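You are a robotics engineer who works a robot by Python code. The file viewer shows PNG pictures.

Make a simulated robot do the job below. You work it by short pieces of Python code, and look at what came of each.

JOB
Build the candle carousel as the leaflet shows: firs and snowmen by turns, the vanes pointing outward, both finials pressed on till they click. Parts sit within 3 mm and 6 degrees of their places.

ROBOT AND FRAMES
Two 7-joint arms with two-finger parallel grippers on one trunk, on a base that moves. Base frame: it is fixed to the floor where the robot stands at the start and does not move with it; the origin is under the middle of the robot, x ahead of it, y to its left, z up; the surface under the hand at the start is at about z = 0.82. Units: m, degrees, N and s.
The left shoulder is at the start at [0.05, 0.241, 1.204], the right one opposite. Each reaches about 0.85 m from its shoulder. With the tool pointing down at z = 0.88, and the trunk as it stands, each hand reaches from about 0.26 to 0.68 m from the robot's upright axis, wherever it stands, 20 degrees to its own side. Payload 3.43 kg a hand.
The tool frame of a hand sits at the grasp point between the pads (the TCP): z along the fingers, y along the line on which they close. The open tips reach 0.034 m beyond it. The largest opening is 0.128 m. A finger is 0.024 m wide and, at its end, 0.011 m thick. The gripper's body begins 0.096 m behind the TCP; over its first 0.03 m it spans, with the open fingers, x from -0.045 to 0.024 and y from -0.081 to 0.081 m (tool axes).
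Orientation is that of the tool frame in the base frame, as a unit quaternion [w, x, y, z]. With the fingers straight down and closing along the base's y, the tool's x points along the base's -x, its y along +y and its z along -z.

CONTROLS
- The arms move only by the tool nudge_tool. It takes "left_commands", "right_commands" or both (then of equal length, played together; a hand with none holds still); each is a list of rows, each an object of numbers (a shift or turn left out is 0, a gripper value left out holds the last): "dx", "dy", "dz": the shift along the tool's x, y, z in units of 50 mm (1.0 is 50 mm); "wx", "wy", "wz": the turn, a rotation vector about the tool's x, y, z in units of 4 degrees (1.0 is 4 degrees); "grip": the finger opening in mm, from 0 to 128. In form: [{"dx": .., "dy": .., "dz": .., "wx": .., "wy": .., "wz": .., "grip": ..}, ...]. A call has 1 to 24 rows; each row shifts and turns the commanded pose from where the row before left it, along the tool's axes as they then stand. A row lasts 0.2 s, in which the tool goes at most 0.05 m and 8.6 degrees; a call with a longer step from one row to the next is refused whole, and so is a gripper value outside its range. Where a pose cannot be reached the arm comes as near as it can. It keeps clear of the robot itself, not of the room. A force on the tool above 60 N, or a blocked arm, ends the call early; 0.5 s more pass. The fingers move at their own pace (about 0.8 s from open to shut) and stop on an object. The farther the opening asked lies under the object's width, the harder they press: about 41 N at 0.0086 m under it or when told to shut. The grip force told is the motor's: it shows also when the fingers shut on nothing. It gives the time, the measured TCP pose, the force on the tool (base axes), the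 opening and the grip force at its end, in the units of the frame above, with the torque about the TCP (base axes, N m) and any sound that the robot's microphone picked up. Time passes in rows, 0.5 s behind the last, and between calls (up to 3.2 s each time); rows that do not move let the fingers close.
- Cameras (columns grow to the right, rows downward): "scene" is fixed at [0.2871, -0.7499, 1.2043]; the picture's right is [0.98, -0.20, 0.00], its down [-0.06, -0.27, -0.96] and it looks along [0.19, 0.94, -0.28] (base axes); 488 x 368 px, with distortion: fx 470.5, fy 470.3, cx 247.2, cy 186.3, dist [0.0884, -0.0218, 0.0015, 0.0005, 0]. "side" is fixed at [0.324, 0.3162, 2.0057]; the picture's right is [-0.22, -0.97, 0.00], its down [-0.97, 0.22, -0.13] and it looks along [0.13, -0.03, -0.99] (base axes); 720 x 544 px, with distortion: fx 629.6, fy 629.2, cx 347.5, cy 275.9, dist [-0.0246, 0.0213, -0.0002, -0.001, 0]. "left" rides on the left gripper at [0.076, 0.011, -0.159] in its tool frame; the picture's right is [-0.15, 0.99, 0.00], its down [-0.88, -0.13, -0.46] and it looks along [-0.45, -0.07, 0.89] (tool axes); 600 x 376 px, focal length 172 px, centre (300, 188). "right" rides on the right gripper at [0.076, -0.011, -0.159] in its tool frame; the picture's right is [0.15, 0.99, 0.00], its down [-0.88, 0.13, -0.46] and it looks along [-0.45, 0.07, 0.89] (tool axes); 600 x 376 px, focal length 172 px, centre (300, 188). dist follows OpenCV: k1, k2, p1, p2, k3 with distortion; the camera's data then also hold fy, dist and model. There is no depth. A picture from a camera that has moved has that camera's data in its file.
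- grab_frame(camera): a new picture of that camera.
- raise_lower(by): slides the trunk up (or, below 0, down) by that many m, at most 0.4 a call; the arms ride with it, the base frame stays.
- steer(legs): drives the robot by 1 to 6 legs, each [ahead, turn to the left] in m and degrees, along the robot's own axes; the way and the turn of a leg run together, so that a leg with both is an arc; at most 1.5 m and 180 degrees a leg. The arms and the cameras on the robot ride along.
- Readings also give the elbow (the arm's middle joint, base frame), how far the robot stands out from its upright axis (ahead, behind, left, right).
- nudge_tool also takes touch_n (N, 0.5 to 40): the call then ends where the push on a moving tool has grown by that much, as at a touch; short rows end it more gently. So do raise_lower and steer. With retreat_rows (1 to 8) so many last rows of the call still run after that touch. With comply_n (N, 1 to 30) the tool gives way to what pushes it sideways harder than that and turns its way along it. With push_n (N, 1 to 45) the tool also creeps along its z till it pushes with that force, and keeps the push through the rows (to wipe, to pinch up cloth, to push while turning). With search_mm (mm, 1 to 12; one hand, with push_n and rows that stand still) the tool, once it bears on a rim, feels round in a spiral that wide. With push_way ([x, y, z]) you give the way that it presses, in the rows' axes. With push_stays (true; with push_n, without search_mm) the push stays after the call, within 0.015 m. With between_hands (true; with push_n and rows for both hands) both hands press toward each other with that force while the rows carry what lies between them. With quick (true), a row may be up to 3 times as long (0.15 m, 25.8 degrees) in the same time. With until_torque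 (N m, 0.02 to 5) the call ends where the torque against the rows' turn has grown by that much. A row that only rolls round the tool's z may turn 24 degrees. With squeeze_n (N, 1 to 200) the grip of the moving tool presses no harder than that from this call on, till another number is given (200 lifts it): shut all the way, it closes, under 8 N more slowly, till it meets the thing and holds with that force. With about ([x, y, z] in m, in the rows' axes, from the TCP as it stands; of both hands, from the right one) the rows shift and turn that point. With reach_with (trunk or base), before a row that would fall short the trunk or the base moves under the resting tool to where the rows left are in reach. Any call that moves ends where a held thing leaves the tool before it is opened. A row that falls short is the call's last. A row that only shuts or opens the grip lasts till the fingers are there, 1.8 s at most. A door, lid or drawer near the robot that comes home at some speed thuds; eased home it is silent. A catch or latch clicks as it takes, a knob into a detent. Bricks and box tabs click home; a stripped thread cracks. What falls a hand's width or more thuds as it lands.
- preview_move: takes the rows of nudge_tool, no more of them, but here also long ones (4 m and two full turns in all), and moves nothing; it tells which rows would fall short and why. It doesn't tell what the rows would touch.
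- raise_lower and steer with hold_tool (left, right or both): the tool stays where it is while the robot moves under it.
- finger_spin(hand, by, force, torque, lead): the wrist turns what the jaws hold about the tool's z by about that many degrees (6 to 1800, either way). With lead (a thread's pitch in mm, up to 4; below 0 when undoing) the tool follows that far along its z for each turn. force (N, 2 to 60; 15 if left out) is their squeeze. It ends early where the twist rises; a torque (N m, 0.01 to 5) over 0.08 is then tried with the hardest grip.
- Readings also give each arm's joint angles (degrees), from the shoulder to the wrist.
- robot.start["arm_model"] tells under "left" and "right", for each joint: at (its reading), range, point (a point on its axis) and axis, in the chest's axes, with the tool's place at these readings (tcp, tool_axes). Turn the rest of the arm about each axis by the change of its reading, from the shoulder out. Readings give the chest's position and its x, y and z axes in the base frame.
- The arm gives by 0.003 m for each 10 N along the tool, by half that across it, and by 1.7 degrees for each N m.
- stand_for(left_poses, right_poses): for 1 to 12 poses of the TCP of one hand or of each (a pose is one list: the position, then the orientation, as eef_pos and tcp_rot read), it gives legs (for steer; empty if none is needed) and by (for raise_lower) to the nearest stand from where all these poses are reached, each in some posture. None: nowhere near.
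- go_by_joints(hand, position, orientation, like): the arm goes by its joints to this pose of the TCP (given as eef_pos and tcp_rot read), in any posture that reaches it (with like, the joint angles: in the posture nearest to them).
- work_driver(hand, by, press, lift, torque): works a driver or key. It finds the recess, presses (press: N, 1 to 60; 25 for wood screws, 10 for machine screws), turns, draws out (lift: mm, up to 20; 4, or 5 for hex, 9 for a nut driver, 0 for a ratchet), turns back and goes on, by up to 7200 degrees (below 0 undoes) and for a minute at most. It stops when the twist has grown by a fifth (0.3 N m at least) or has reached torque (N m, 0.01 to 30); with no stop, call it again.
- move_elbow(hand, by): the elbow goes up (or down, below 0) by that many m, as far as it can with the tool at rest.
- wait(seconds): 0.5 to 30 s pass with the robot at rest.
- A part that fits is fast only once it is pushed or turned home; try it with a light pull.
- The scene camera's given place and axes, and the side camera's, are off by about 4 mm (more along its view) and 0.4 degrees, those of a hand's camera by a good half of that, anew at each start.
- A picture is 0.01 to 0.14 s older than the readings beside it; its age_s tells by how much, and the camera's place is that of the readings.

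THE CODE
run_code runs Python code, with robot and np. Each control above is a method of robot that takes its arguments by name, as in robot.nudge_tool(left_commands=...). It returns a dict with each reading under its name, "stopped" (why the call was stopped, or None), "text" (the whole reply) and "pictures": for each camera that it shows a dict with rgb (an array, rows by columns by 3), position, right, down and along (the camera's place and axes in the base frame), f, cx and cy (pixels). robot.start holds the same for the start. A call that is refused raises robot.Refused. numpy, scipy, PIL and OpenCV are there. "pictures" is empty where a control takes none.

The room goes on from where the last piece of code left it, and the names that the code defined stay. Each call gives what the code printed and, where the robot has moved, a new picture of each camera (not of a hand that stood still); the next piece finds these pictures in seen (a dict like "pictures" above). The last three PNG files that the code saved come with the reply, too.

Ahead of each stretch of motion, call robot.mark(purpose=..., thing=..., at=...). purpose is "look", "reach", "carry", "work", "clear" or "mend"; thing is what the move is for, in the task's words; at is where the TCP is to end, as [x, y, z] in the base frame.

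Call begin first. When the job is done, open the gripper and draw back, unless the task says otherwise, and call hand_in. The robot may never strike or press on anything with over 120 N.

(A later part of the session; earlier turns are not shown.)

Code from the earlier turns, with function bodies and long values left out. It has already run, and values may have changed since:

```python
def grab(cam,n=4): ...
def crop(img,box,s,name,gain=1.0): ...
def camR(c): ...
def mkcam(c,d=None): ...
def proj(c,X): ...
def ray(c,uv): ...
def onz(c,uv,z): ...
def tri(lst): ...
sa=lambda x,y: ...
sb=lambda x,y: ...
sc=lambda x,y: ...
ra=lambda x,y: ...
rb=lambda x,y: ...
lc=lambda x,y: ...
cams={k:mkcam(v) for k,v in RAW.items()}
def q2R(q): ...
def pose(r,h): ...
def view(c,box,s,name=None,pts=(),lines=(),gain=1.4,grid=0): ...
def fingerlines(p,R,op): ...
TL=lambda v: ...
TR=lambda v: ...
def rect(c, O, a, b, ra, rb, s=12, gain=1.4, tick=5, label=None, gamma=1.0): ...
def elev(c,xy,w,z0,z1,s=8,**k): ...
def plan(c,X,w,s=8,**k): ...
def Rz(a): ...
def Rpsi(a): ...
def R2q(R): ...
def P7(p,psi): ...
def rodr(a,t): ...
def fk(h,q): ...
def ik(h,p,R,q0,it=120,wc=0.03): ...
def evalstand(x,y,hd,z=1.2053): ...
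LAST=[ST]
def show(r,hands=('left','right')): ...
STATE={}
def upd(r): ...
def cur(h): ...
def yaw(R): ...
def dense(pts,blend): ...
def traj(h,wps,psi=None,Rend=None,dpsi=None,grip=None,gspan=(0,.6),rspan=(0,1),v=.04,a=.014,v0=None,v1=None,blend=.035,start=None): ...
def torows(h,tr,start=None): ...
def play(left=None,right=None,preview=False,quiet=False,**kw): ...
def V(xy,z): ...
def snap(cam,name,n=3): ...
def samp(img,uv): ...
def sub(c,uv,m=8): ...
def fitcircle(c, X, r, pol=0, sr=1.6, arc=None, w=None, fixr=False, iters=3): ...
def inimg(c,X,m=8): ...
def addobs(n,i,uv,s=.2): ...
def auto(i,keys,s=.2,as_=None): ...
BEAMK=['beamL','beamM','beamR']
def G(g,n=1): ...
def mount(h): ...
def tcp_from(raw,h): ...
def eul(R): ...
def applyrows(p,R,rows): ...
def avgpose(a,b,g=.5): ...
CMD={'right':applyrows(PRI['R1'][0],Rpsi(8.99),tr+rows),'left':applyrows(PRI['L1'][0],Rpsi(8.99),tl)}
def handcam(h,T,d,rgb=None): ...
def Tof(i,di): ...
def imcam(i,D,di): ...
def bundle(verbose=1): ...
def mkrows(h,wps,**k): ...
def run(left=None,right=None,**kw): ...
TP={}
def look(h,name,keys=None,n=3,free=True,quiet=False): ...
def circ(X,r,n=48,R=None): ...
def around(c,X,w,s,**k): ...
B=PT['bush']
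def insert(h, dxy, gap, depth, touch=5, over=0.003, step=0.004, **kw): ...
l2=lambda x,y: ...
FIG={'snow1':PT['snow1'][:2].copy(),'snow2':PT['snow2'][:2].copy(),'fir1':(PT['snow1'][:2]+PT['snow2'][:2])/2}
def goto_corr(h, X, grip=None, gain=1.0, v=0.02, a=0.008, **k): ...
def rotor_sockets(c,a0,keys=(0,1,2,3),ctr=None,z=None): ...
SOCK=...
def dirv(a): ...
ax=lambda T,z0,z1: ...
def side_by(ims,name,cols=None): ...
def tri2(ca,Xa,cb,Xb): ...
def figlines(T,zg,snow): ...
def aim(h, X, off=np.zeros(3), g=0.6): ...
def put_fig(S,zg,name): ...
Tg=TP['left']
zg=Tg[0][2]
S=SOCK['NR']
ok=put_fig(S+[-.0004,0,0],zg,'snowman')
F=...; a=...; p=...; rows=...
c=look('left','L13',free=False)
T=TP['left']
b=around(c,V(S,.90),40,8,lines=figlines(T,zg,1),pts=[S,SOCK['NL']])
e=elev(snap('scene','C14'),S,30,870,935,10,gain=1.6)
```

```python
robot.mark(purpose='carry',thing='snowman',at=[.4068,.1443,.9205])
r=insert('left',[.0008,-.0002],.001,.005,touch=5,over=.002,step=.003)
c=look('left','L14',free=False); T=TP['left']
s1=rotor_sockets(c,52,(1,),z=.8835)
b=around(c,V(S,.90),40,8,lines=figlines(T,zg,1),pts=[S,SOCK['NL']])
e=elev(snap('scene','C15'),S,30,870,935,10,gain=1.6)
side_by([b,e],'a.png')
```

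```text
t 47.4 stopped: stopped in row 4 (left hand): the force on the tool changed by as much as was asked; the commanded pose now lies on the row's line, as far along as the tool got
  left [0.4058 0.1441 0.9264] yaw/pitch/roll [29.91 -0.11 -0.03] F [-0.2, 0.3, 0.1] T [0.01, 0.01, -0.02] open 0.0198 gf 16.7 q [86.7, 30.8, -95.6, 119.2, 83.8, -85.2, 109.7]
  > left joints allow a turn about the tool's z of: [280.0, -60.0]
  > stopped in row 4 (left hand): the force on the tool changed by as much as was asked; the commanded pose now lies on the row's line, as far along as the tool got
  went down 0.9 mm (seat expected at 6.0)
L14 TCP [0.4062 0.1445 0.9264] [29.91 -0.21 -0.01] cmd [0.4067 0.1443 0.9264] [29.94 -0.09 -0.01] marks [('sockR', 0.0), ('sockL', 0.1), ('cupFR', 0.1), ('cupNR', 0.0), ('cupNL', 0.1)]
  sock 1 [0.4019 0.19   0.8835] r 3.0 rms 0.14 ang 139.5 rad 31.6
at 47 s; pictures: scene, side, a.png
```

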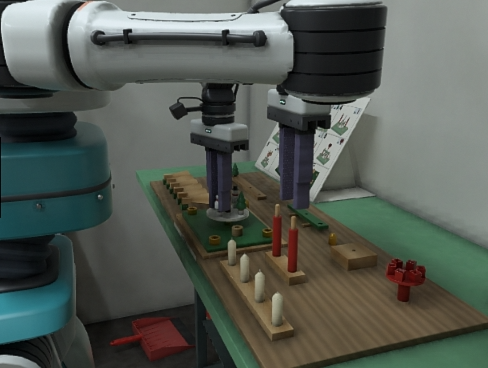

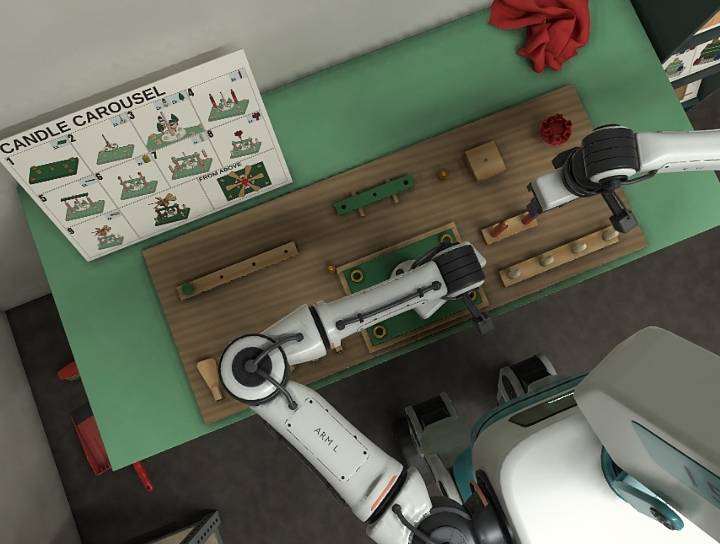

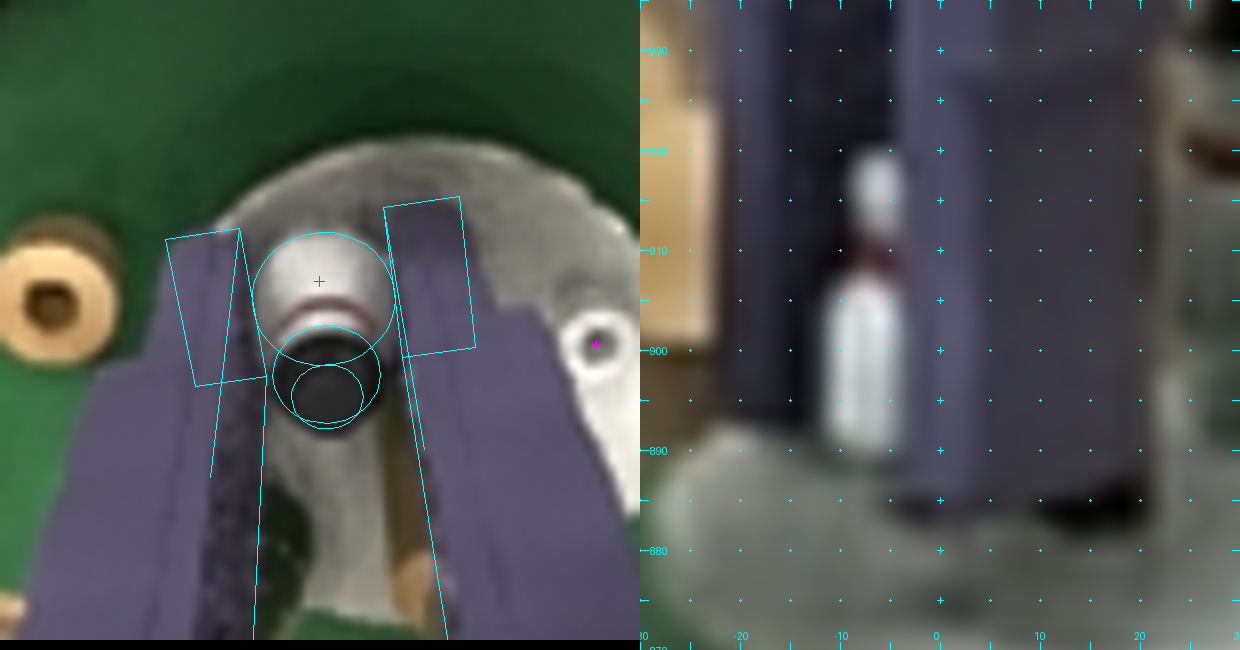

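```python
c=look('right','R10',keys=['sockR','cupFR','cupNR'],free=False)
T=TP['left']
a=around(c,V(B,.93),80,5.5,gain=2,lines=fingerlines(*T,.02))
b=view(cams['C15'],(180,105,270,235),7,gain=2.2,pts=[V(B,.992)])
side_by([a,b],'a.png')
side_by([elev(cams[k],S,25,865,915,12,gain=2.2) for k in('C13','C14','C15')],'b.png')
print(LAST[0]['text'])
```

```text
R10 TCP [ 0.4991 -0.0671  1.001 ] [ 8.93 -0.05 -0.15] cmd [ 0.4992 -0.066   1.0005] [ 9.   -0.02 -0.05] marks [('sockR', 0.1), ('cupFR', 0.0), ('cupNR', 0.1)]
time_s: 47.4
left_eef_pos: [0.4058, 0.1441, 0.9264]
left_tcp_rot: [0.001, -0.258, 0.966, 0.0]
left_force: [-0.2, 0.3, 0.1]
left_torque: [0.01, 0.01, -0.02]
left_opening: 0.0198
left_finger_force: 16.7
left_joint angles: [86.7, 30.8, -95.6, 119.2, 83.8, -85.2, 109.7]
left_elbow: [0.3314, 0.4357, 1.1898]
right_eef_pos: [0.4995, -0.0665, 1.0014]
right_tcp_rot: [0.0, -0.078, 0.997, 0.0]
right_force: [-0.2, -0.7, -0.1]
right_torque: [0.01, 0.0, 0.01]
right_opening: 0.0399
right_finger_force: 0.0
right_joint angles: [89.6, 38.3, -84.1, 111.2, -88.3, 95.6, -107.0]
right_elbow: [0.4371, -0.3581, 1.2083]
left joints allow a turn about the tool's z of: [280.0, -60.0]
trunk travel left (down, up): [-0.379, 0.022]
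robot x, y, heading: [0.069, 0.006, 9.0]
stands out: [0.457, 0.28, 0.441, 0.478]
chest position: [0.0709, 0.006, 1.2066]
chest axes: [[0.9878, 0.1559, 0.0], [-0.1559, 0.9878, 0.0], [0.0, 0.0, 1.0]]
stopped in row 4 (left hand): the force on the tool changed by as much as was asked; the commanded pose now lies on the row's line, as far along as the tool got
at 47 s; pictures: a.png, b.png
```

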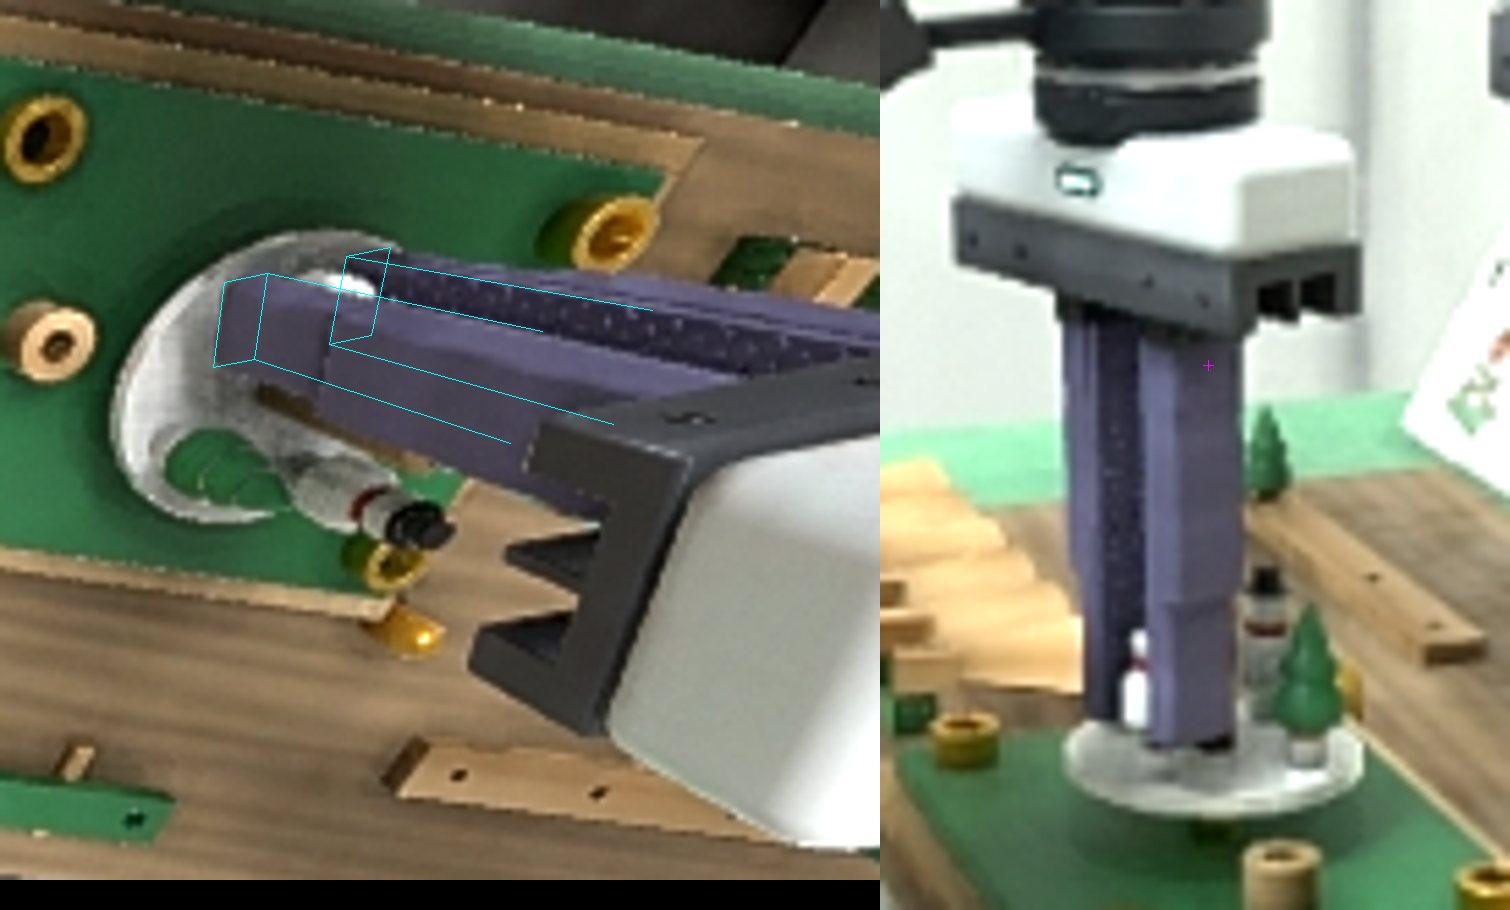

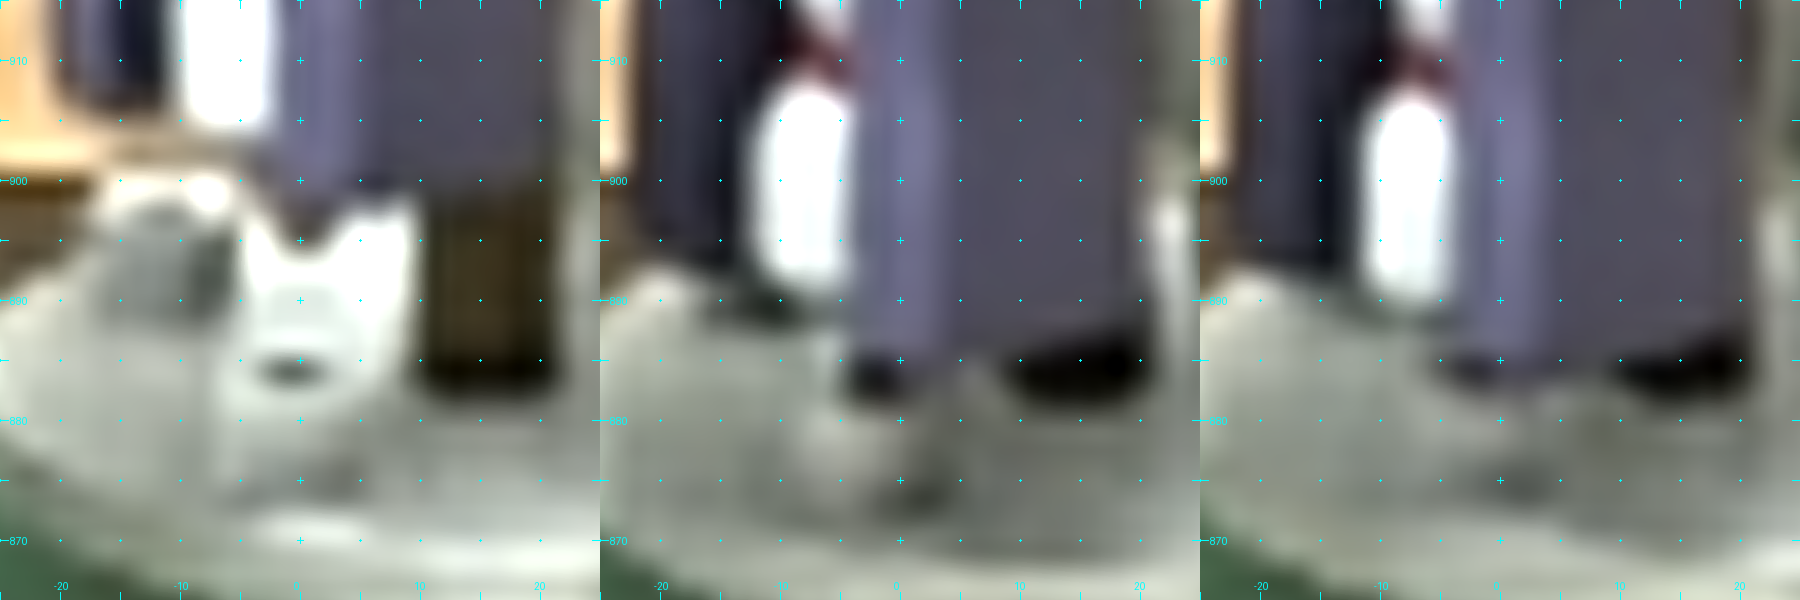

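```python
robot.mark(purpose='mend',thing='snowman',at=[.4049,.1436,.920])
r=insert('left',[-.0015,-.0008],.002,.0045,touch=7,over=.002,step=.002)
c=look('left','L15',free=False); T=TP['left']
s1=rotor_sockets(c,52,(1,),z=.8835)
b=around(c,V(S,.90),40,8,lines=figlines(T,zg,1),pts=[S,SOCK['NL']])
e=elev(snap('scene','C16'),S,30,870,935,10,gain=1.6)
side_by([b,e],'a.png')
```

```text
t 48.9 stopped: None
  left [0.4036 0.1431 0.9193] yaw/pitch/roll [29.8  -0.08 -0.14] F [-0.7, -2.1, 4.4] T [-0.06, -0.01, -0.01] open 0.0198 gf 17.1 q [85.9, 30.8, -96.1, 119.3, 82.6, -84.5, 109.9]
  > left joints allow a turn about the tool's z of: [280.0, -60.0]
  went down 7.1 mm (seat expected at 6.5)
L15 TCP [0.4044 0.1439 0.9194] [29.84 -0.19 -0.12] cmd [0.4052 0.1435 0.9179] [29.94 -0.09 -0.01] marks [('sockR', 0.1), ('sockL', 0.1), ('cupFR', 0.1), ('cupNR', 0.0), ('cupNL', 0.1)]
  sock 1 [0.4012 0.1894 0.8835] r 3.1 rms 0.09 ang 141.3 rad 31.7
at 49 s; pictures: scene, left, side, a.png
```

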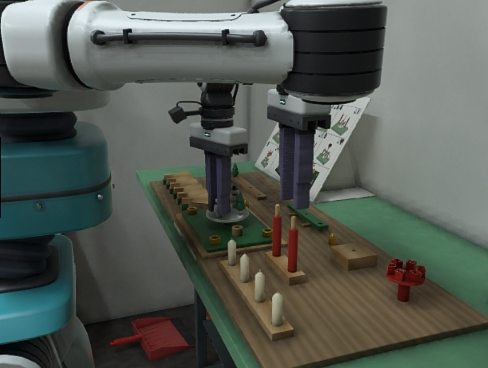

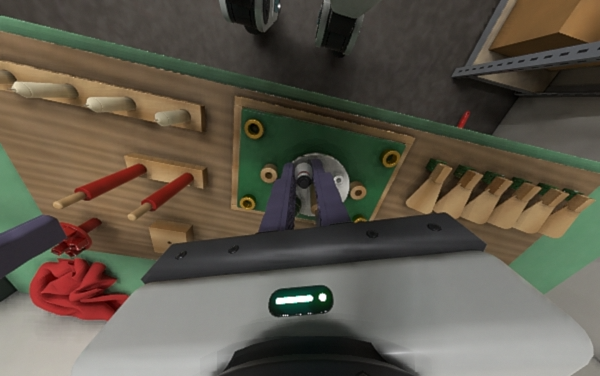

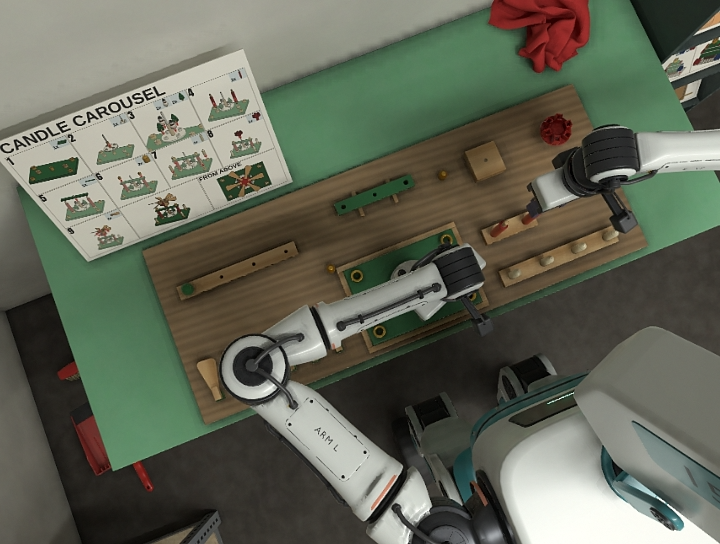

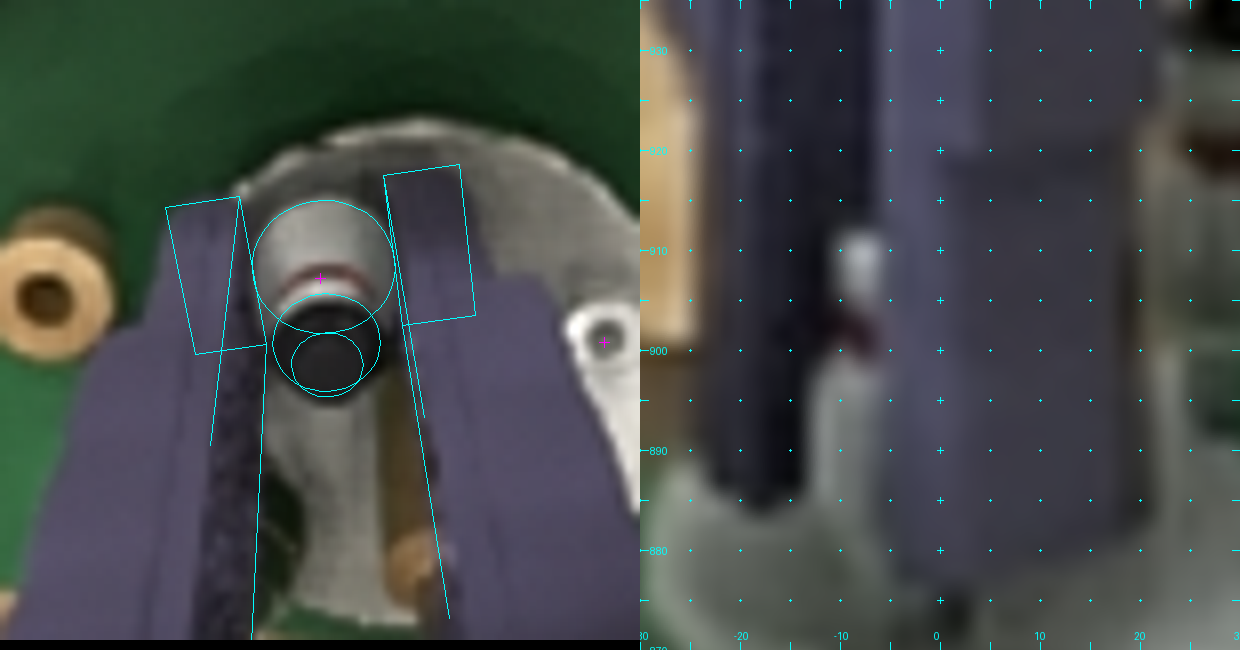

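```python
p=CMD['left'][0]; F=FIG['fir2']
robot.mark(purpose='clear',thing='snowman',at=V(F,.90).tolist())
rows=G(31)+mkrows('left',[V(p,.975),[.372,.14,.99],[.38,.24,.99],V(F,.975),V(F,.90)],psi=9,blend=[.012,.025,.04,.05],rspan=(.3,.8),grip=36,gspan=(.35,1),a=.012)
r=run(left=rows)
c=look('left','L16',keys=['cupFL']+BEAMK); T=TP['left']
f=fitcircle(c,V(F,.847),.0108,-1,w=[1,0,0],arc=np.arange(60,300,5)); print(F,f)
a=around(c,V(F,.86),40,8,lines=figlines((V(F,.8757),Rpsi(9)),.8757,0)[6:]+fingerlines(*T,.036))
c=snap('side','S9'); b=plan(c,V(B,.8835),55,5.8)
c=look('right','R11',keys=['sockR','cupFR','cupNR','cupNL'],free=False); d=around(c,V(B,.9),50,6.4)
e=elev(snap('scene','C17'),B,55,850,1000,5,gain=1.6)
side_by([a,b,d,e],'a.png',2)
s1=rotor_sockets(cams['S9'],52,(1,)); s2=rotor_sockets(cams['R11'],52,(1,))
for k in (1,): print(tri2(cams['S9'],s1[k],cams['R11'],s2[k]))
```

```text
t 53.7 stopped: None
  left [0.5118 0.5793 0.8988] yaw/pitch/roll [8.95 0.11 0.12] F [-0.7, 0.1, -0.1] T [0.03, -0.01, -0.02] open 0.0356 gf 0.1 q [82.6, 58.2, -92.2, 61.4, 90.5, -80.7, 3.3]
  > left joints allow a turn about the tool's z of: [170.0, -170.0]
L16 TCP [0.5121 0.5795 0.8996] [8.99 0.06 0.1 ] cmd [0.5116 0.5779 0.8998] [8.99 0.02 0.02] marks [('beamL', 0.2), ('beamR', 0.1)]
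[0.5116 0.5777] (array([0.5119, 0.5787, 0.847 ]), np.float64(0.010852902383477827), 0.1700586381220757, 48)
R11 TCP [ 0.4992 -0.0671  1.0011] [ 8.94 -0.09 -0.22] cmd [ 0.4992 -0.066   1.0005] [ 9.   -0.02 -0.05] marks [('sockR', 0.1), ('cupFR', 0.0), ('cupNR', 0.1), ('cupNL', 0.3)]
  sock 1 [0.4017 0.1895 0.8835] r 2.8 rms 0.06 ang 140.5 rad 31.4
  sock 1 [0.4017 0.1901 0.8835] r 3.1 rms 0.18 ang 139.6 rad 31.8
[0.4017 0.1896 0.884 ]
at 54 s; pictures: scene, left, side, a.png
```

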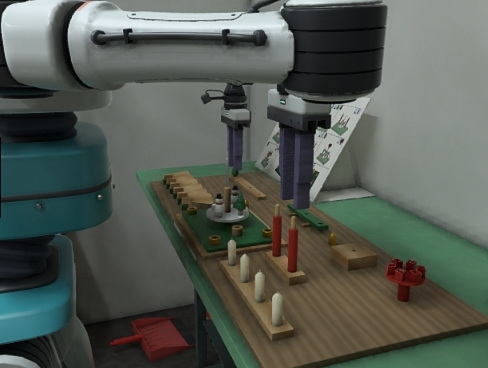

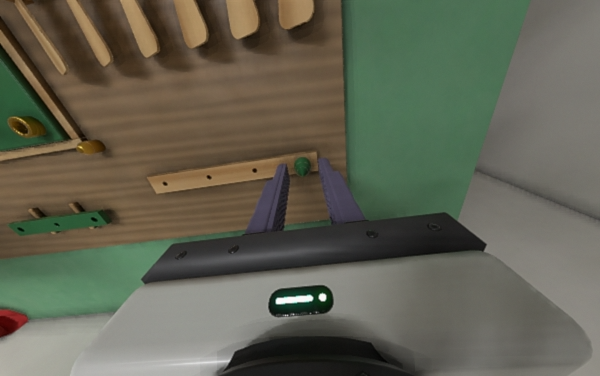

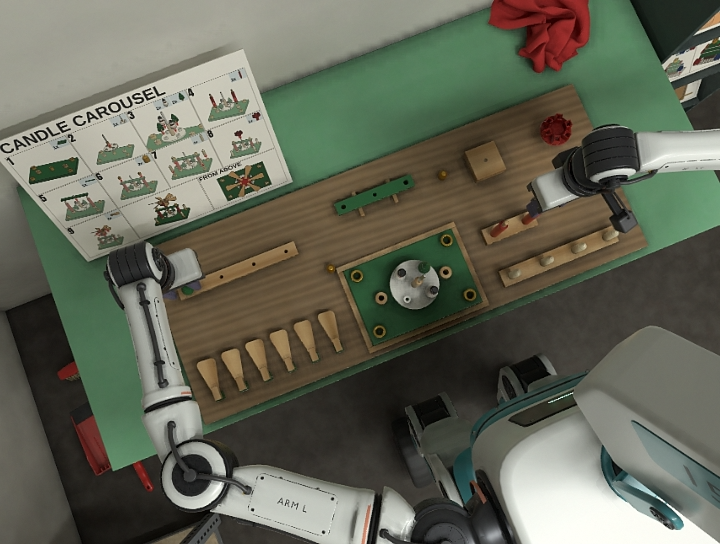

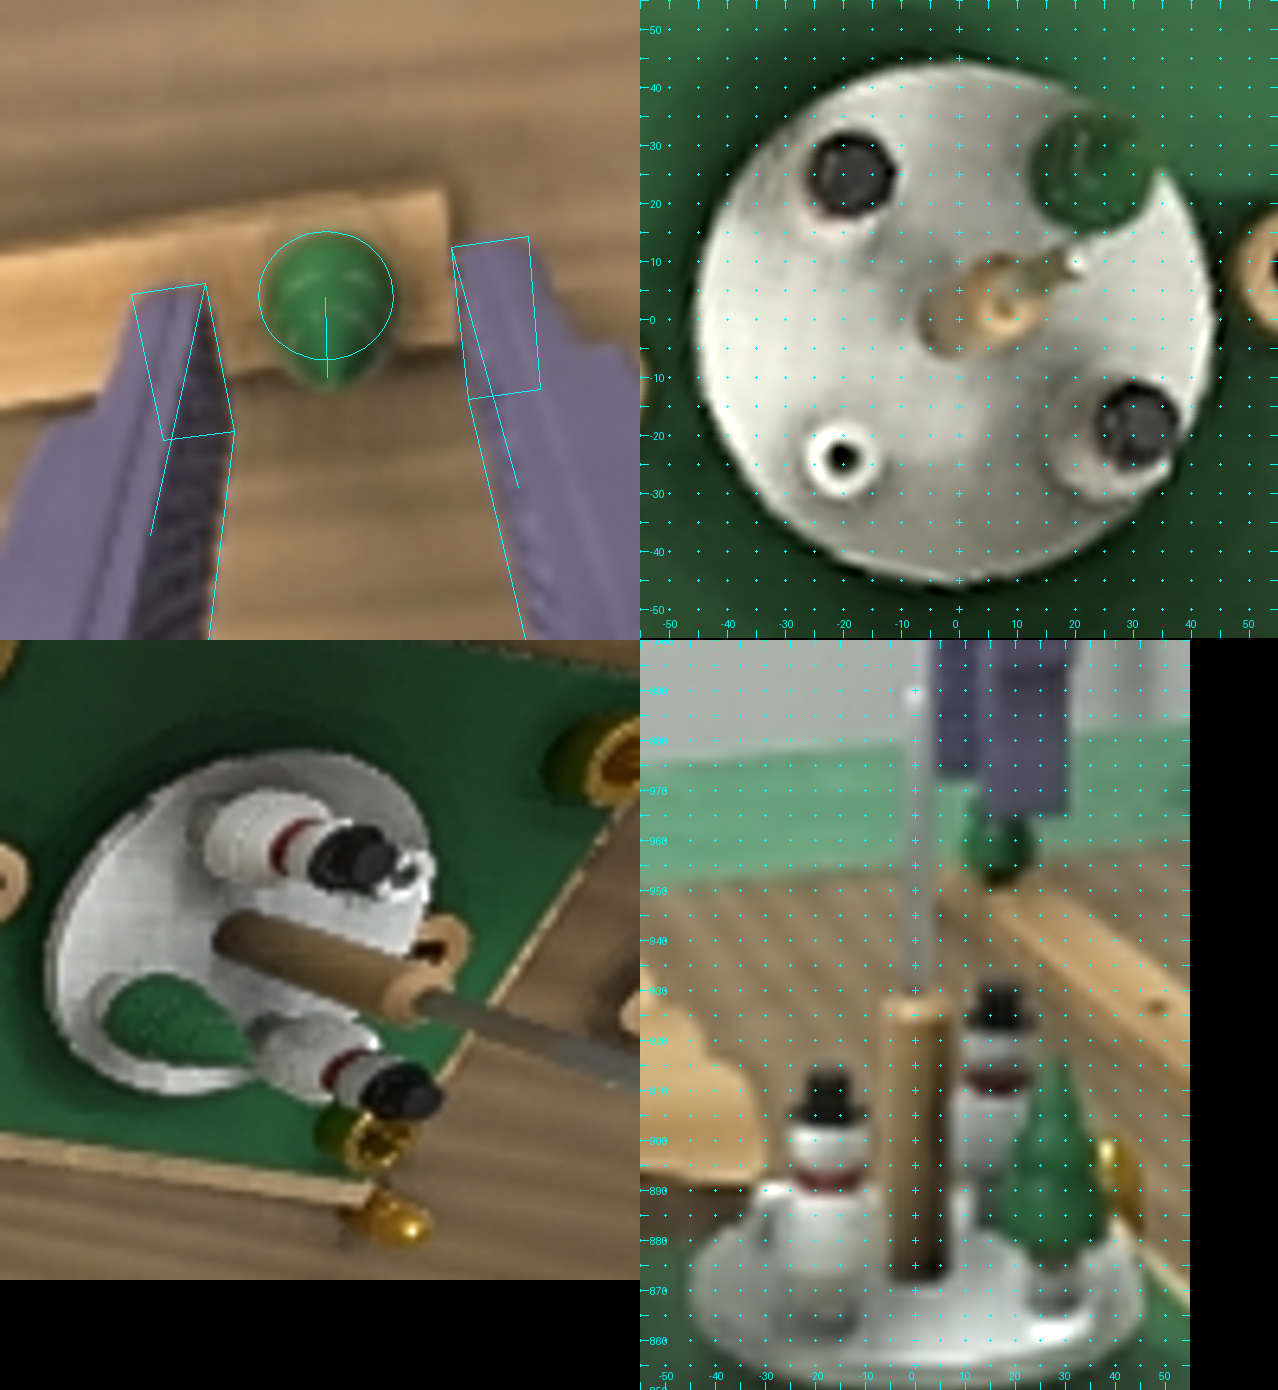

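```python
SOCK['NL']=np.array([.4017,.1896,.884]); F=f[0][:2]
robot.mark(purpose='reach',thing='fir',at=V(F,.8765).tolist())
r=run(left=goto_corr('left',V(F,.8765),gain=.6)+G(0),squeeze_n=20)
c=look('left','L17',keys=BEAMK,free=False); Tg=TP['left']; zg=Tg[0][2]
assert .017<STATE['left_opening']<.023
p=CMD['left'][0]; S=SOCK['NL']; So=S+dirv(140)*.0005
robot.mark(purpose='carry',thing='fir',at=V(S,.94).tolist())
rows=mkrows('left',[V(p,.97),[.385,.25,.98],V(So,.96),V(So,.94)],psi=-15,blend=[.05,.04,.012],rspan=(.15,.8),a=.012)
r=run(left=rows)
c=look('left','L18'); T=TP['left']
a=around(cams['L17'],V(F,.86),40,8,lines=figlines(Tg,zg,0))
b=around(c,V(S,.90),40,8,lines=figlines(T,zg,0),pts=[S])
e=elev(snap('scene','C18'),S,30,870,935,10,gain=1.6)
side_by([a,b,e],'a.png')
f=fitcircle(c,T[0]+T[1]@[0,0,zg-.847],.0108,-1,w=[1,0,0],arc=np.arange(110,225,5),fixr=True); print(f,T[1].T@(f[0]-T[0]))
```

```text
t 55.6 stopped: None
  left [0.5109 0.5776 0.8766] yaw/pitch/roll [ 8.95 -0.01  0.11] F [0.5, 0.0, -0.4] T [0.0, -0.04, -0.02] open 0.0207 gf 17.7 q [79.8, 57.5, -92.1, 60.6, 90.3, -78.1, 3.2]
  > left joints allow a turn about the tool's z of: [170.0, -170.0]
L17 TCP [0.5115 0.5775 0.8768] [9.05 0.   0.11] cmd [0.5116 0.5779 0.8766] [8.98 0.02 0.05] marks [('beamL', 0.2), ('beamM', 0.2)]
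t 59.3 stopped: None
  left [0.4016 0.1901 0.94  ] yaw/pitch/roll [-14.7   -0.03  -0.23] F [0.0, -0.7, -0.2] T [-0.02, -0.02, 0.01] open 0.0207 gf 18.1 q [85.7, 40.3, -93.0, 122.9, 84.2, -86.7, 59.1]
  > left joints allow a turn about the tool's z of: [230.0, -110.0]
L18 TCP [0.4013 0.1902 0.9398] [-14.73  -0.04  -0.26] cmd [0.4014 0.1899 0.94  ] [-14.96  -0.    -0.03] marks [('sockL', 0.1), ('cupFL', 0.1), ('cupNR', 0.1), ('cupNL', 0.2)]
(array([0.4017, 0.1903, 0.9099]), 0.0108, 0.12223843141674899, 23) [-0.0004  0.0003  0.0298]
at 59 s; pictures: scene, left, side, a.png
```

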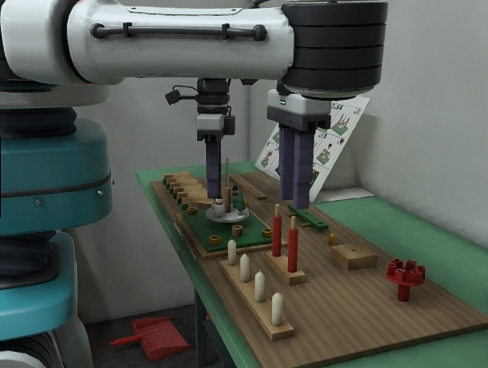

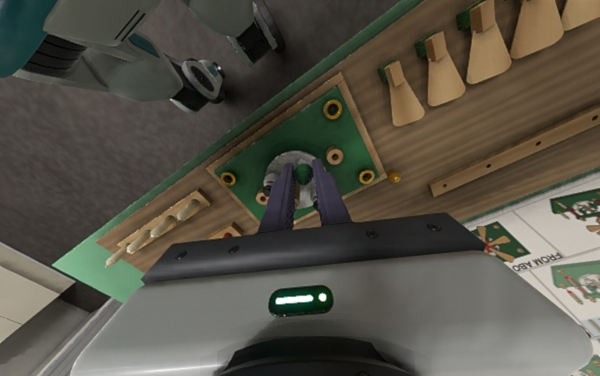

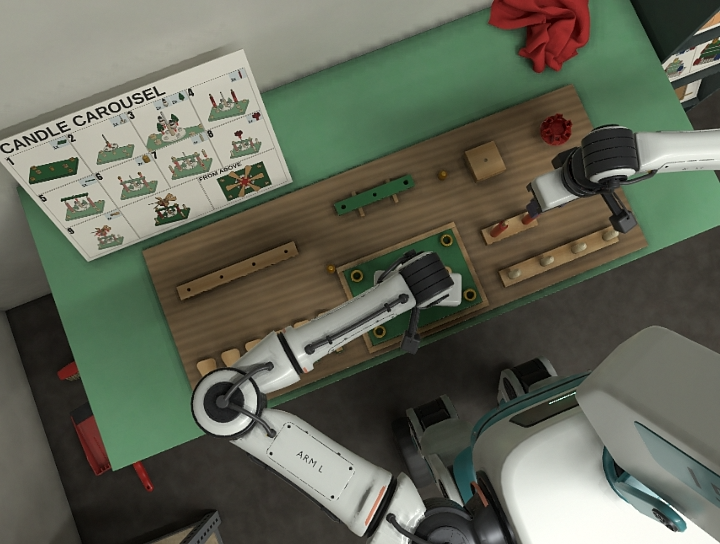

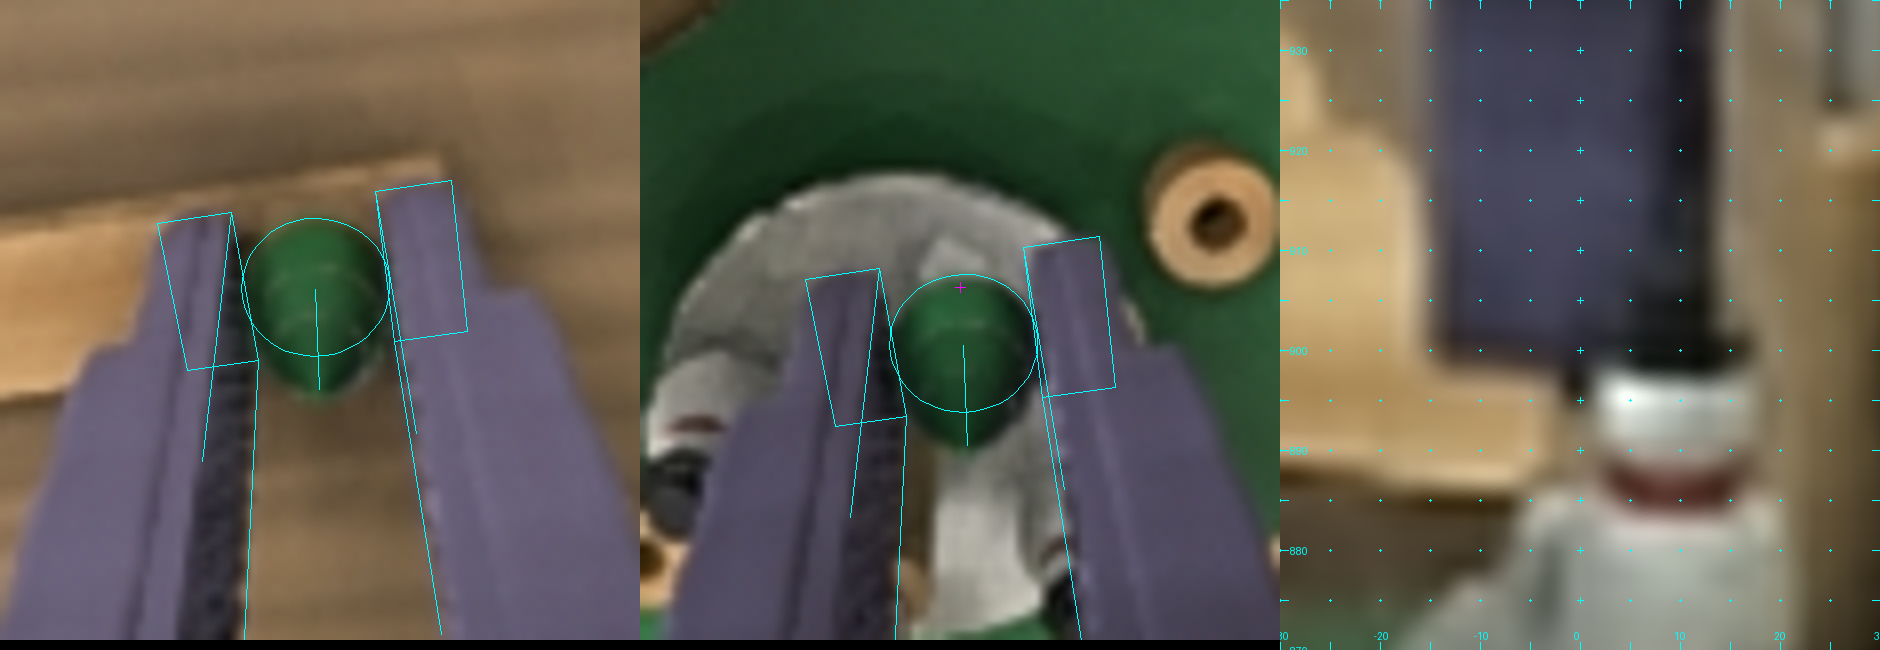

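```python
zs=S[2]+zg-.8395
robot.mark(purpose='carry',thing='fir',at=V(S,zs).tolist())
r=insert('left',[-.0002,-.0002],TP['left'][0][2]-zs-.008,.008,touch=5,over=.003,step=.003)
ok=STATE['left_eef_pos'][2]<zs+.0015; print(zs,ok)
if ok:
    p=CMD['left'][0]; W=np.array([.44,.45,.97])
    robot.mark(purpose='clear',thing='fir',at=W.tolist())
    rows=G(31)+mkrows('left',[V(p,.975),[.385,.25,.99],W],psi=9,blend=[.012,.04],rspan=(.3,1),grip=44,gspan=(.4,1),a=.012)
    r=run(left=rows)
    c=look('left','L19',keys=['sockL','cupFL','cupNL','cupNR']+BEAMK)
    c=snap('side','S10'); b=plan(c,V(B,.8835),55,5.8)
    c=look('right','R12',keys=['sockR','cupFR','cupNR'],free=False); d=around(c,V(B,.9),50,6.4)
    e=elev(snap('scene','C19'),B,55,850,1000,4.3,gain=1.6)
    side_by([b,d,e],'a.png')
    view(cams['L19'],(170,40,440,170),7,'b.png')
```

```text
t 61.2 stopped: None
  left [0.4016 0.1911 0.919 ] yaw/pitch/roll [-14.82  -0.03  -0.23] F [-0.4, 0.5, 0.6] T [0.03, 0.01, 0.03] open 0.0207 gf 18.4 q [83.4, 40.2, -94.5, 122.4, 81.1, -85.1, 59.0]
  > left joints allow a turn about the tool's z of: [230.0, -110.0]
  went down 20.8 mm (seat expected at 18.4)
0.9213496509724745 True
t 64.7 stopped: None
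  left [0.4407 0.4505 0.9702] yaw/pitch/roll [ 9.06  0.12 -0.11] F [-1.0, -0.7, -0.9] T [0.02, -0.01, 0.01] open 0.0438 gf 0.1 q [85.9, 70.6, -86.5, 103.4, 88.7, -90.0, 32.8]
  > left joints allow a turn about the tool's z of: [200.0, -140.0]
L19 TCP [0.4405 0.4502 0.971 ] [ 9.15  0.05 -0.1 ] cmd [0.4401 0.4501 0.97  ] [ 9.01  0.02 -0.02] marks [('sockL', 0.1), ('cupFL', 0.1), ('cupNL', 0.2), ('cupNR', 0.1), ('beamL', 0.1), ('beamM', 0.2), ('beamR', 0.1)]
R12 TCP [ 0.4992 -0.0672  1.0009] [ 8.93 -0.05 -0.14] cmd [ 0.4992 -0.066   1.0005] [ 9.   -0.02 -0.05] marks [('sockR', 0.1), ('cupFR', 0.0), ('cupNR', 0.1)]
at 65 s; pictures: scene, left, side, a.png, b.png
```

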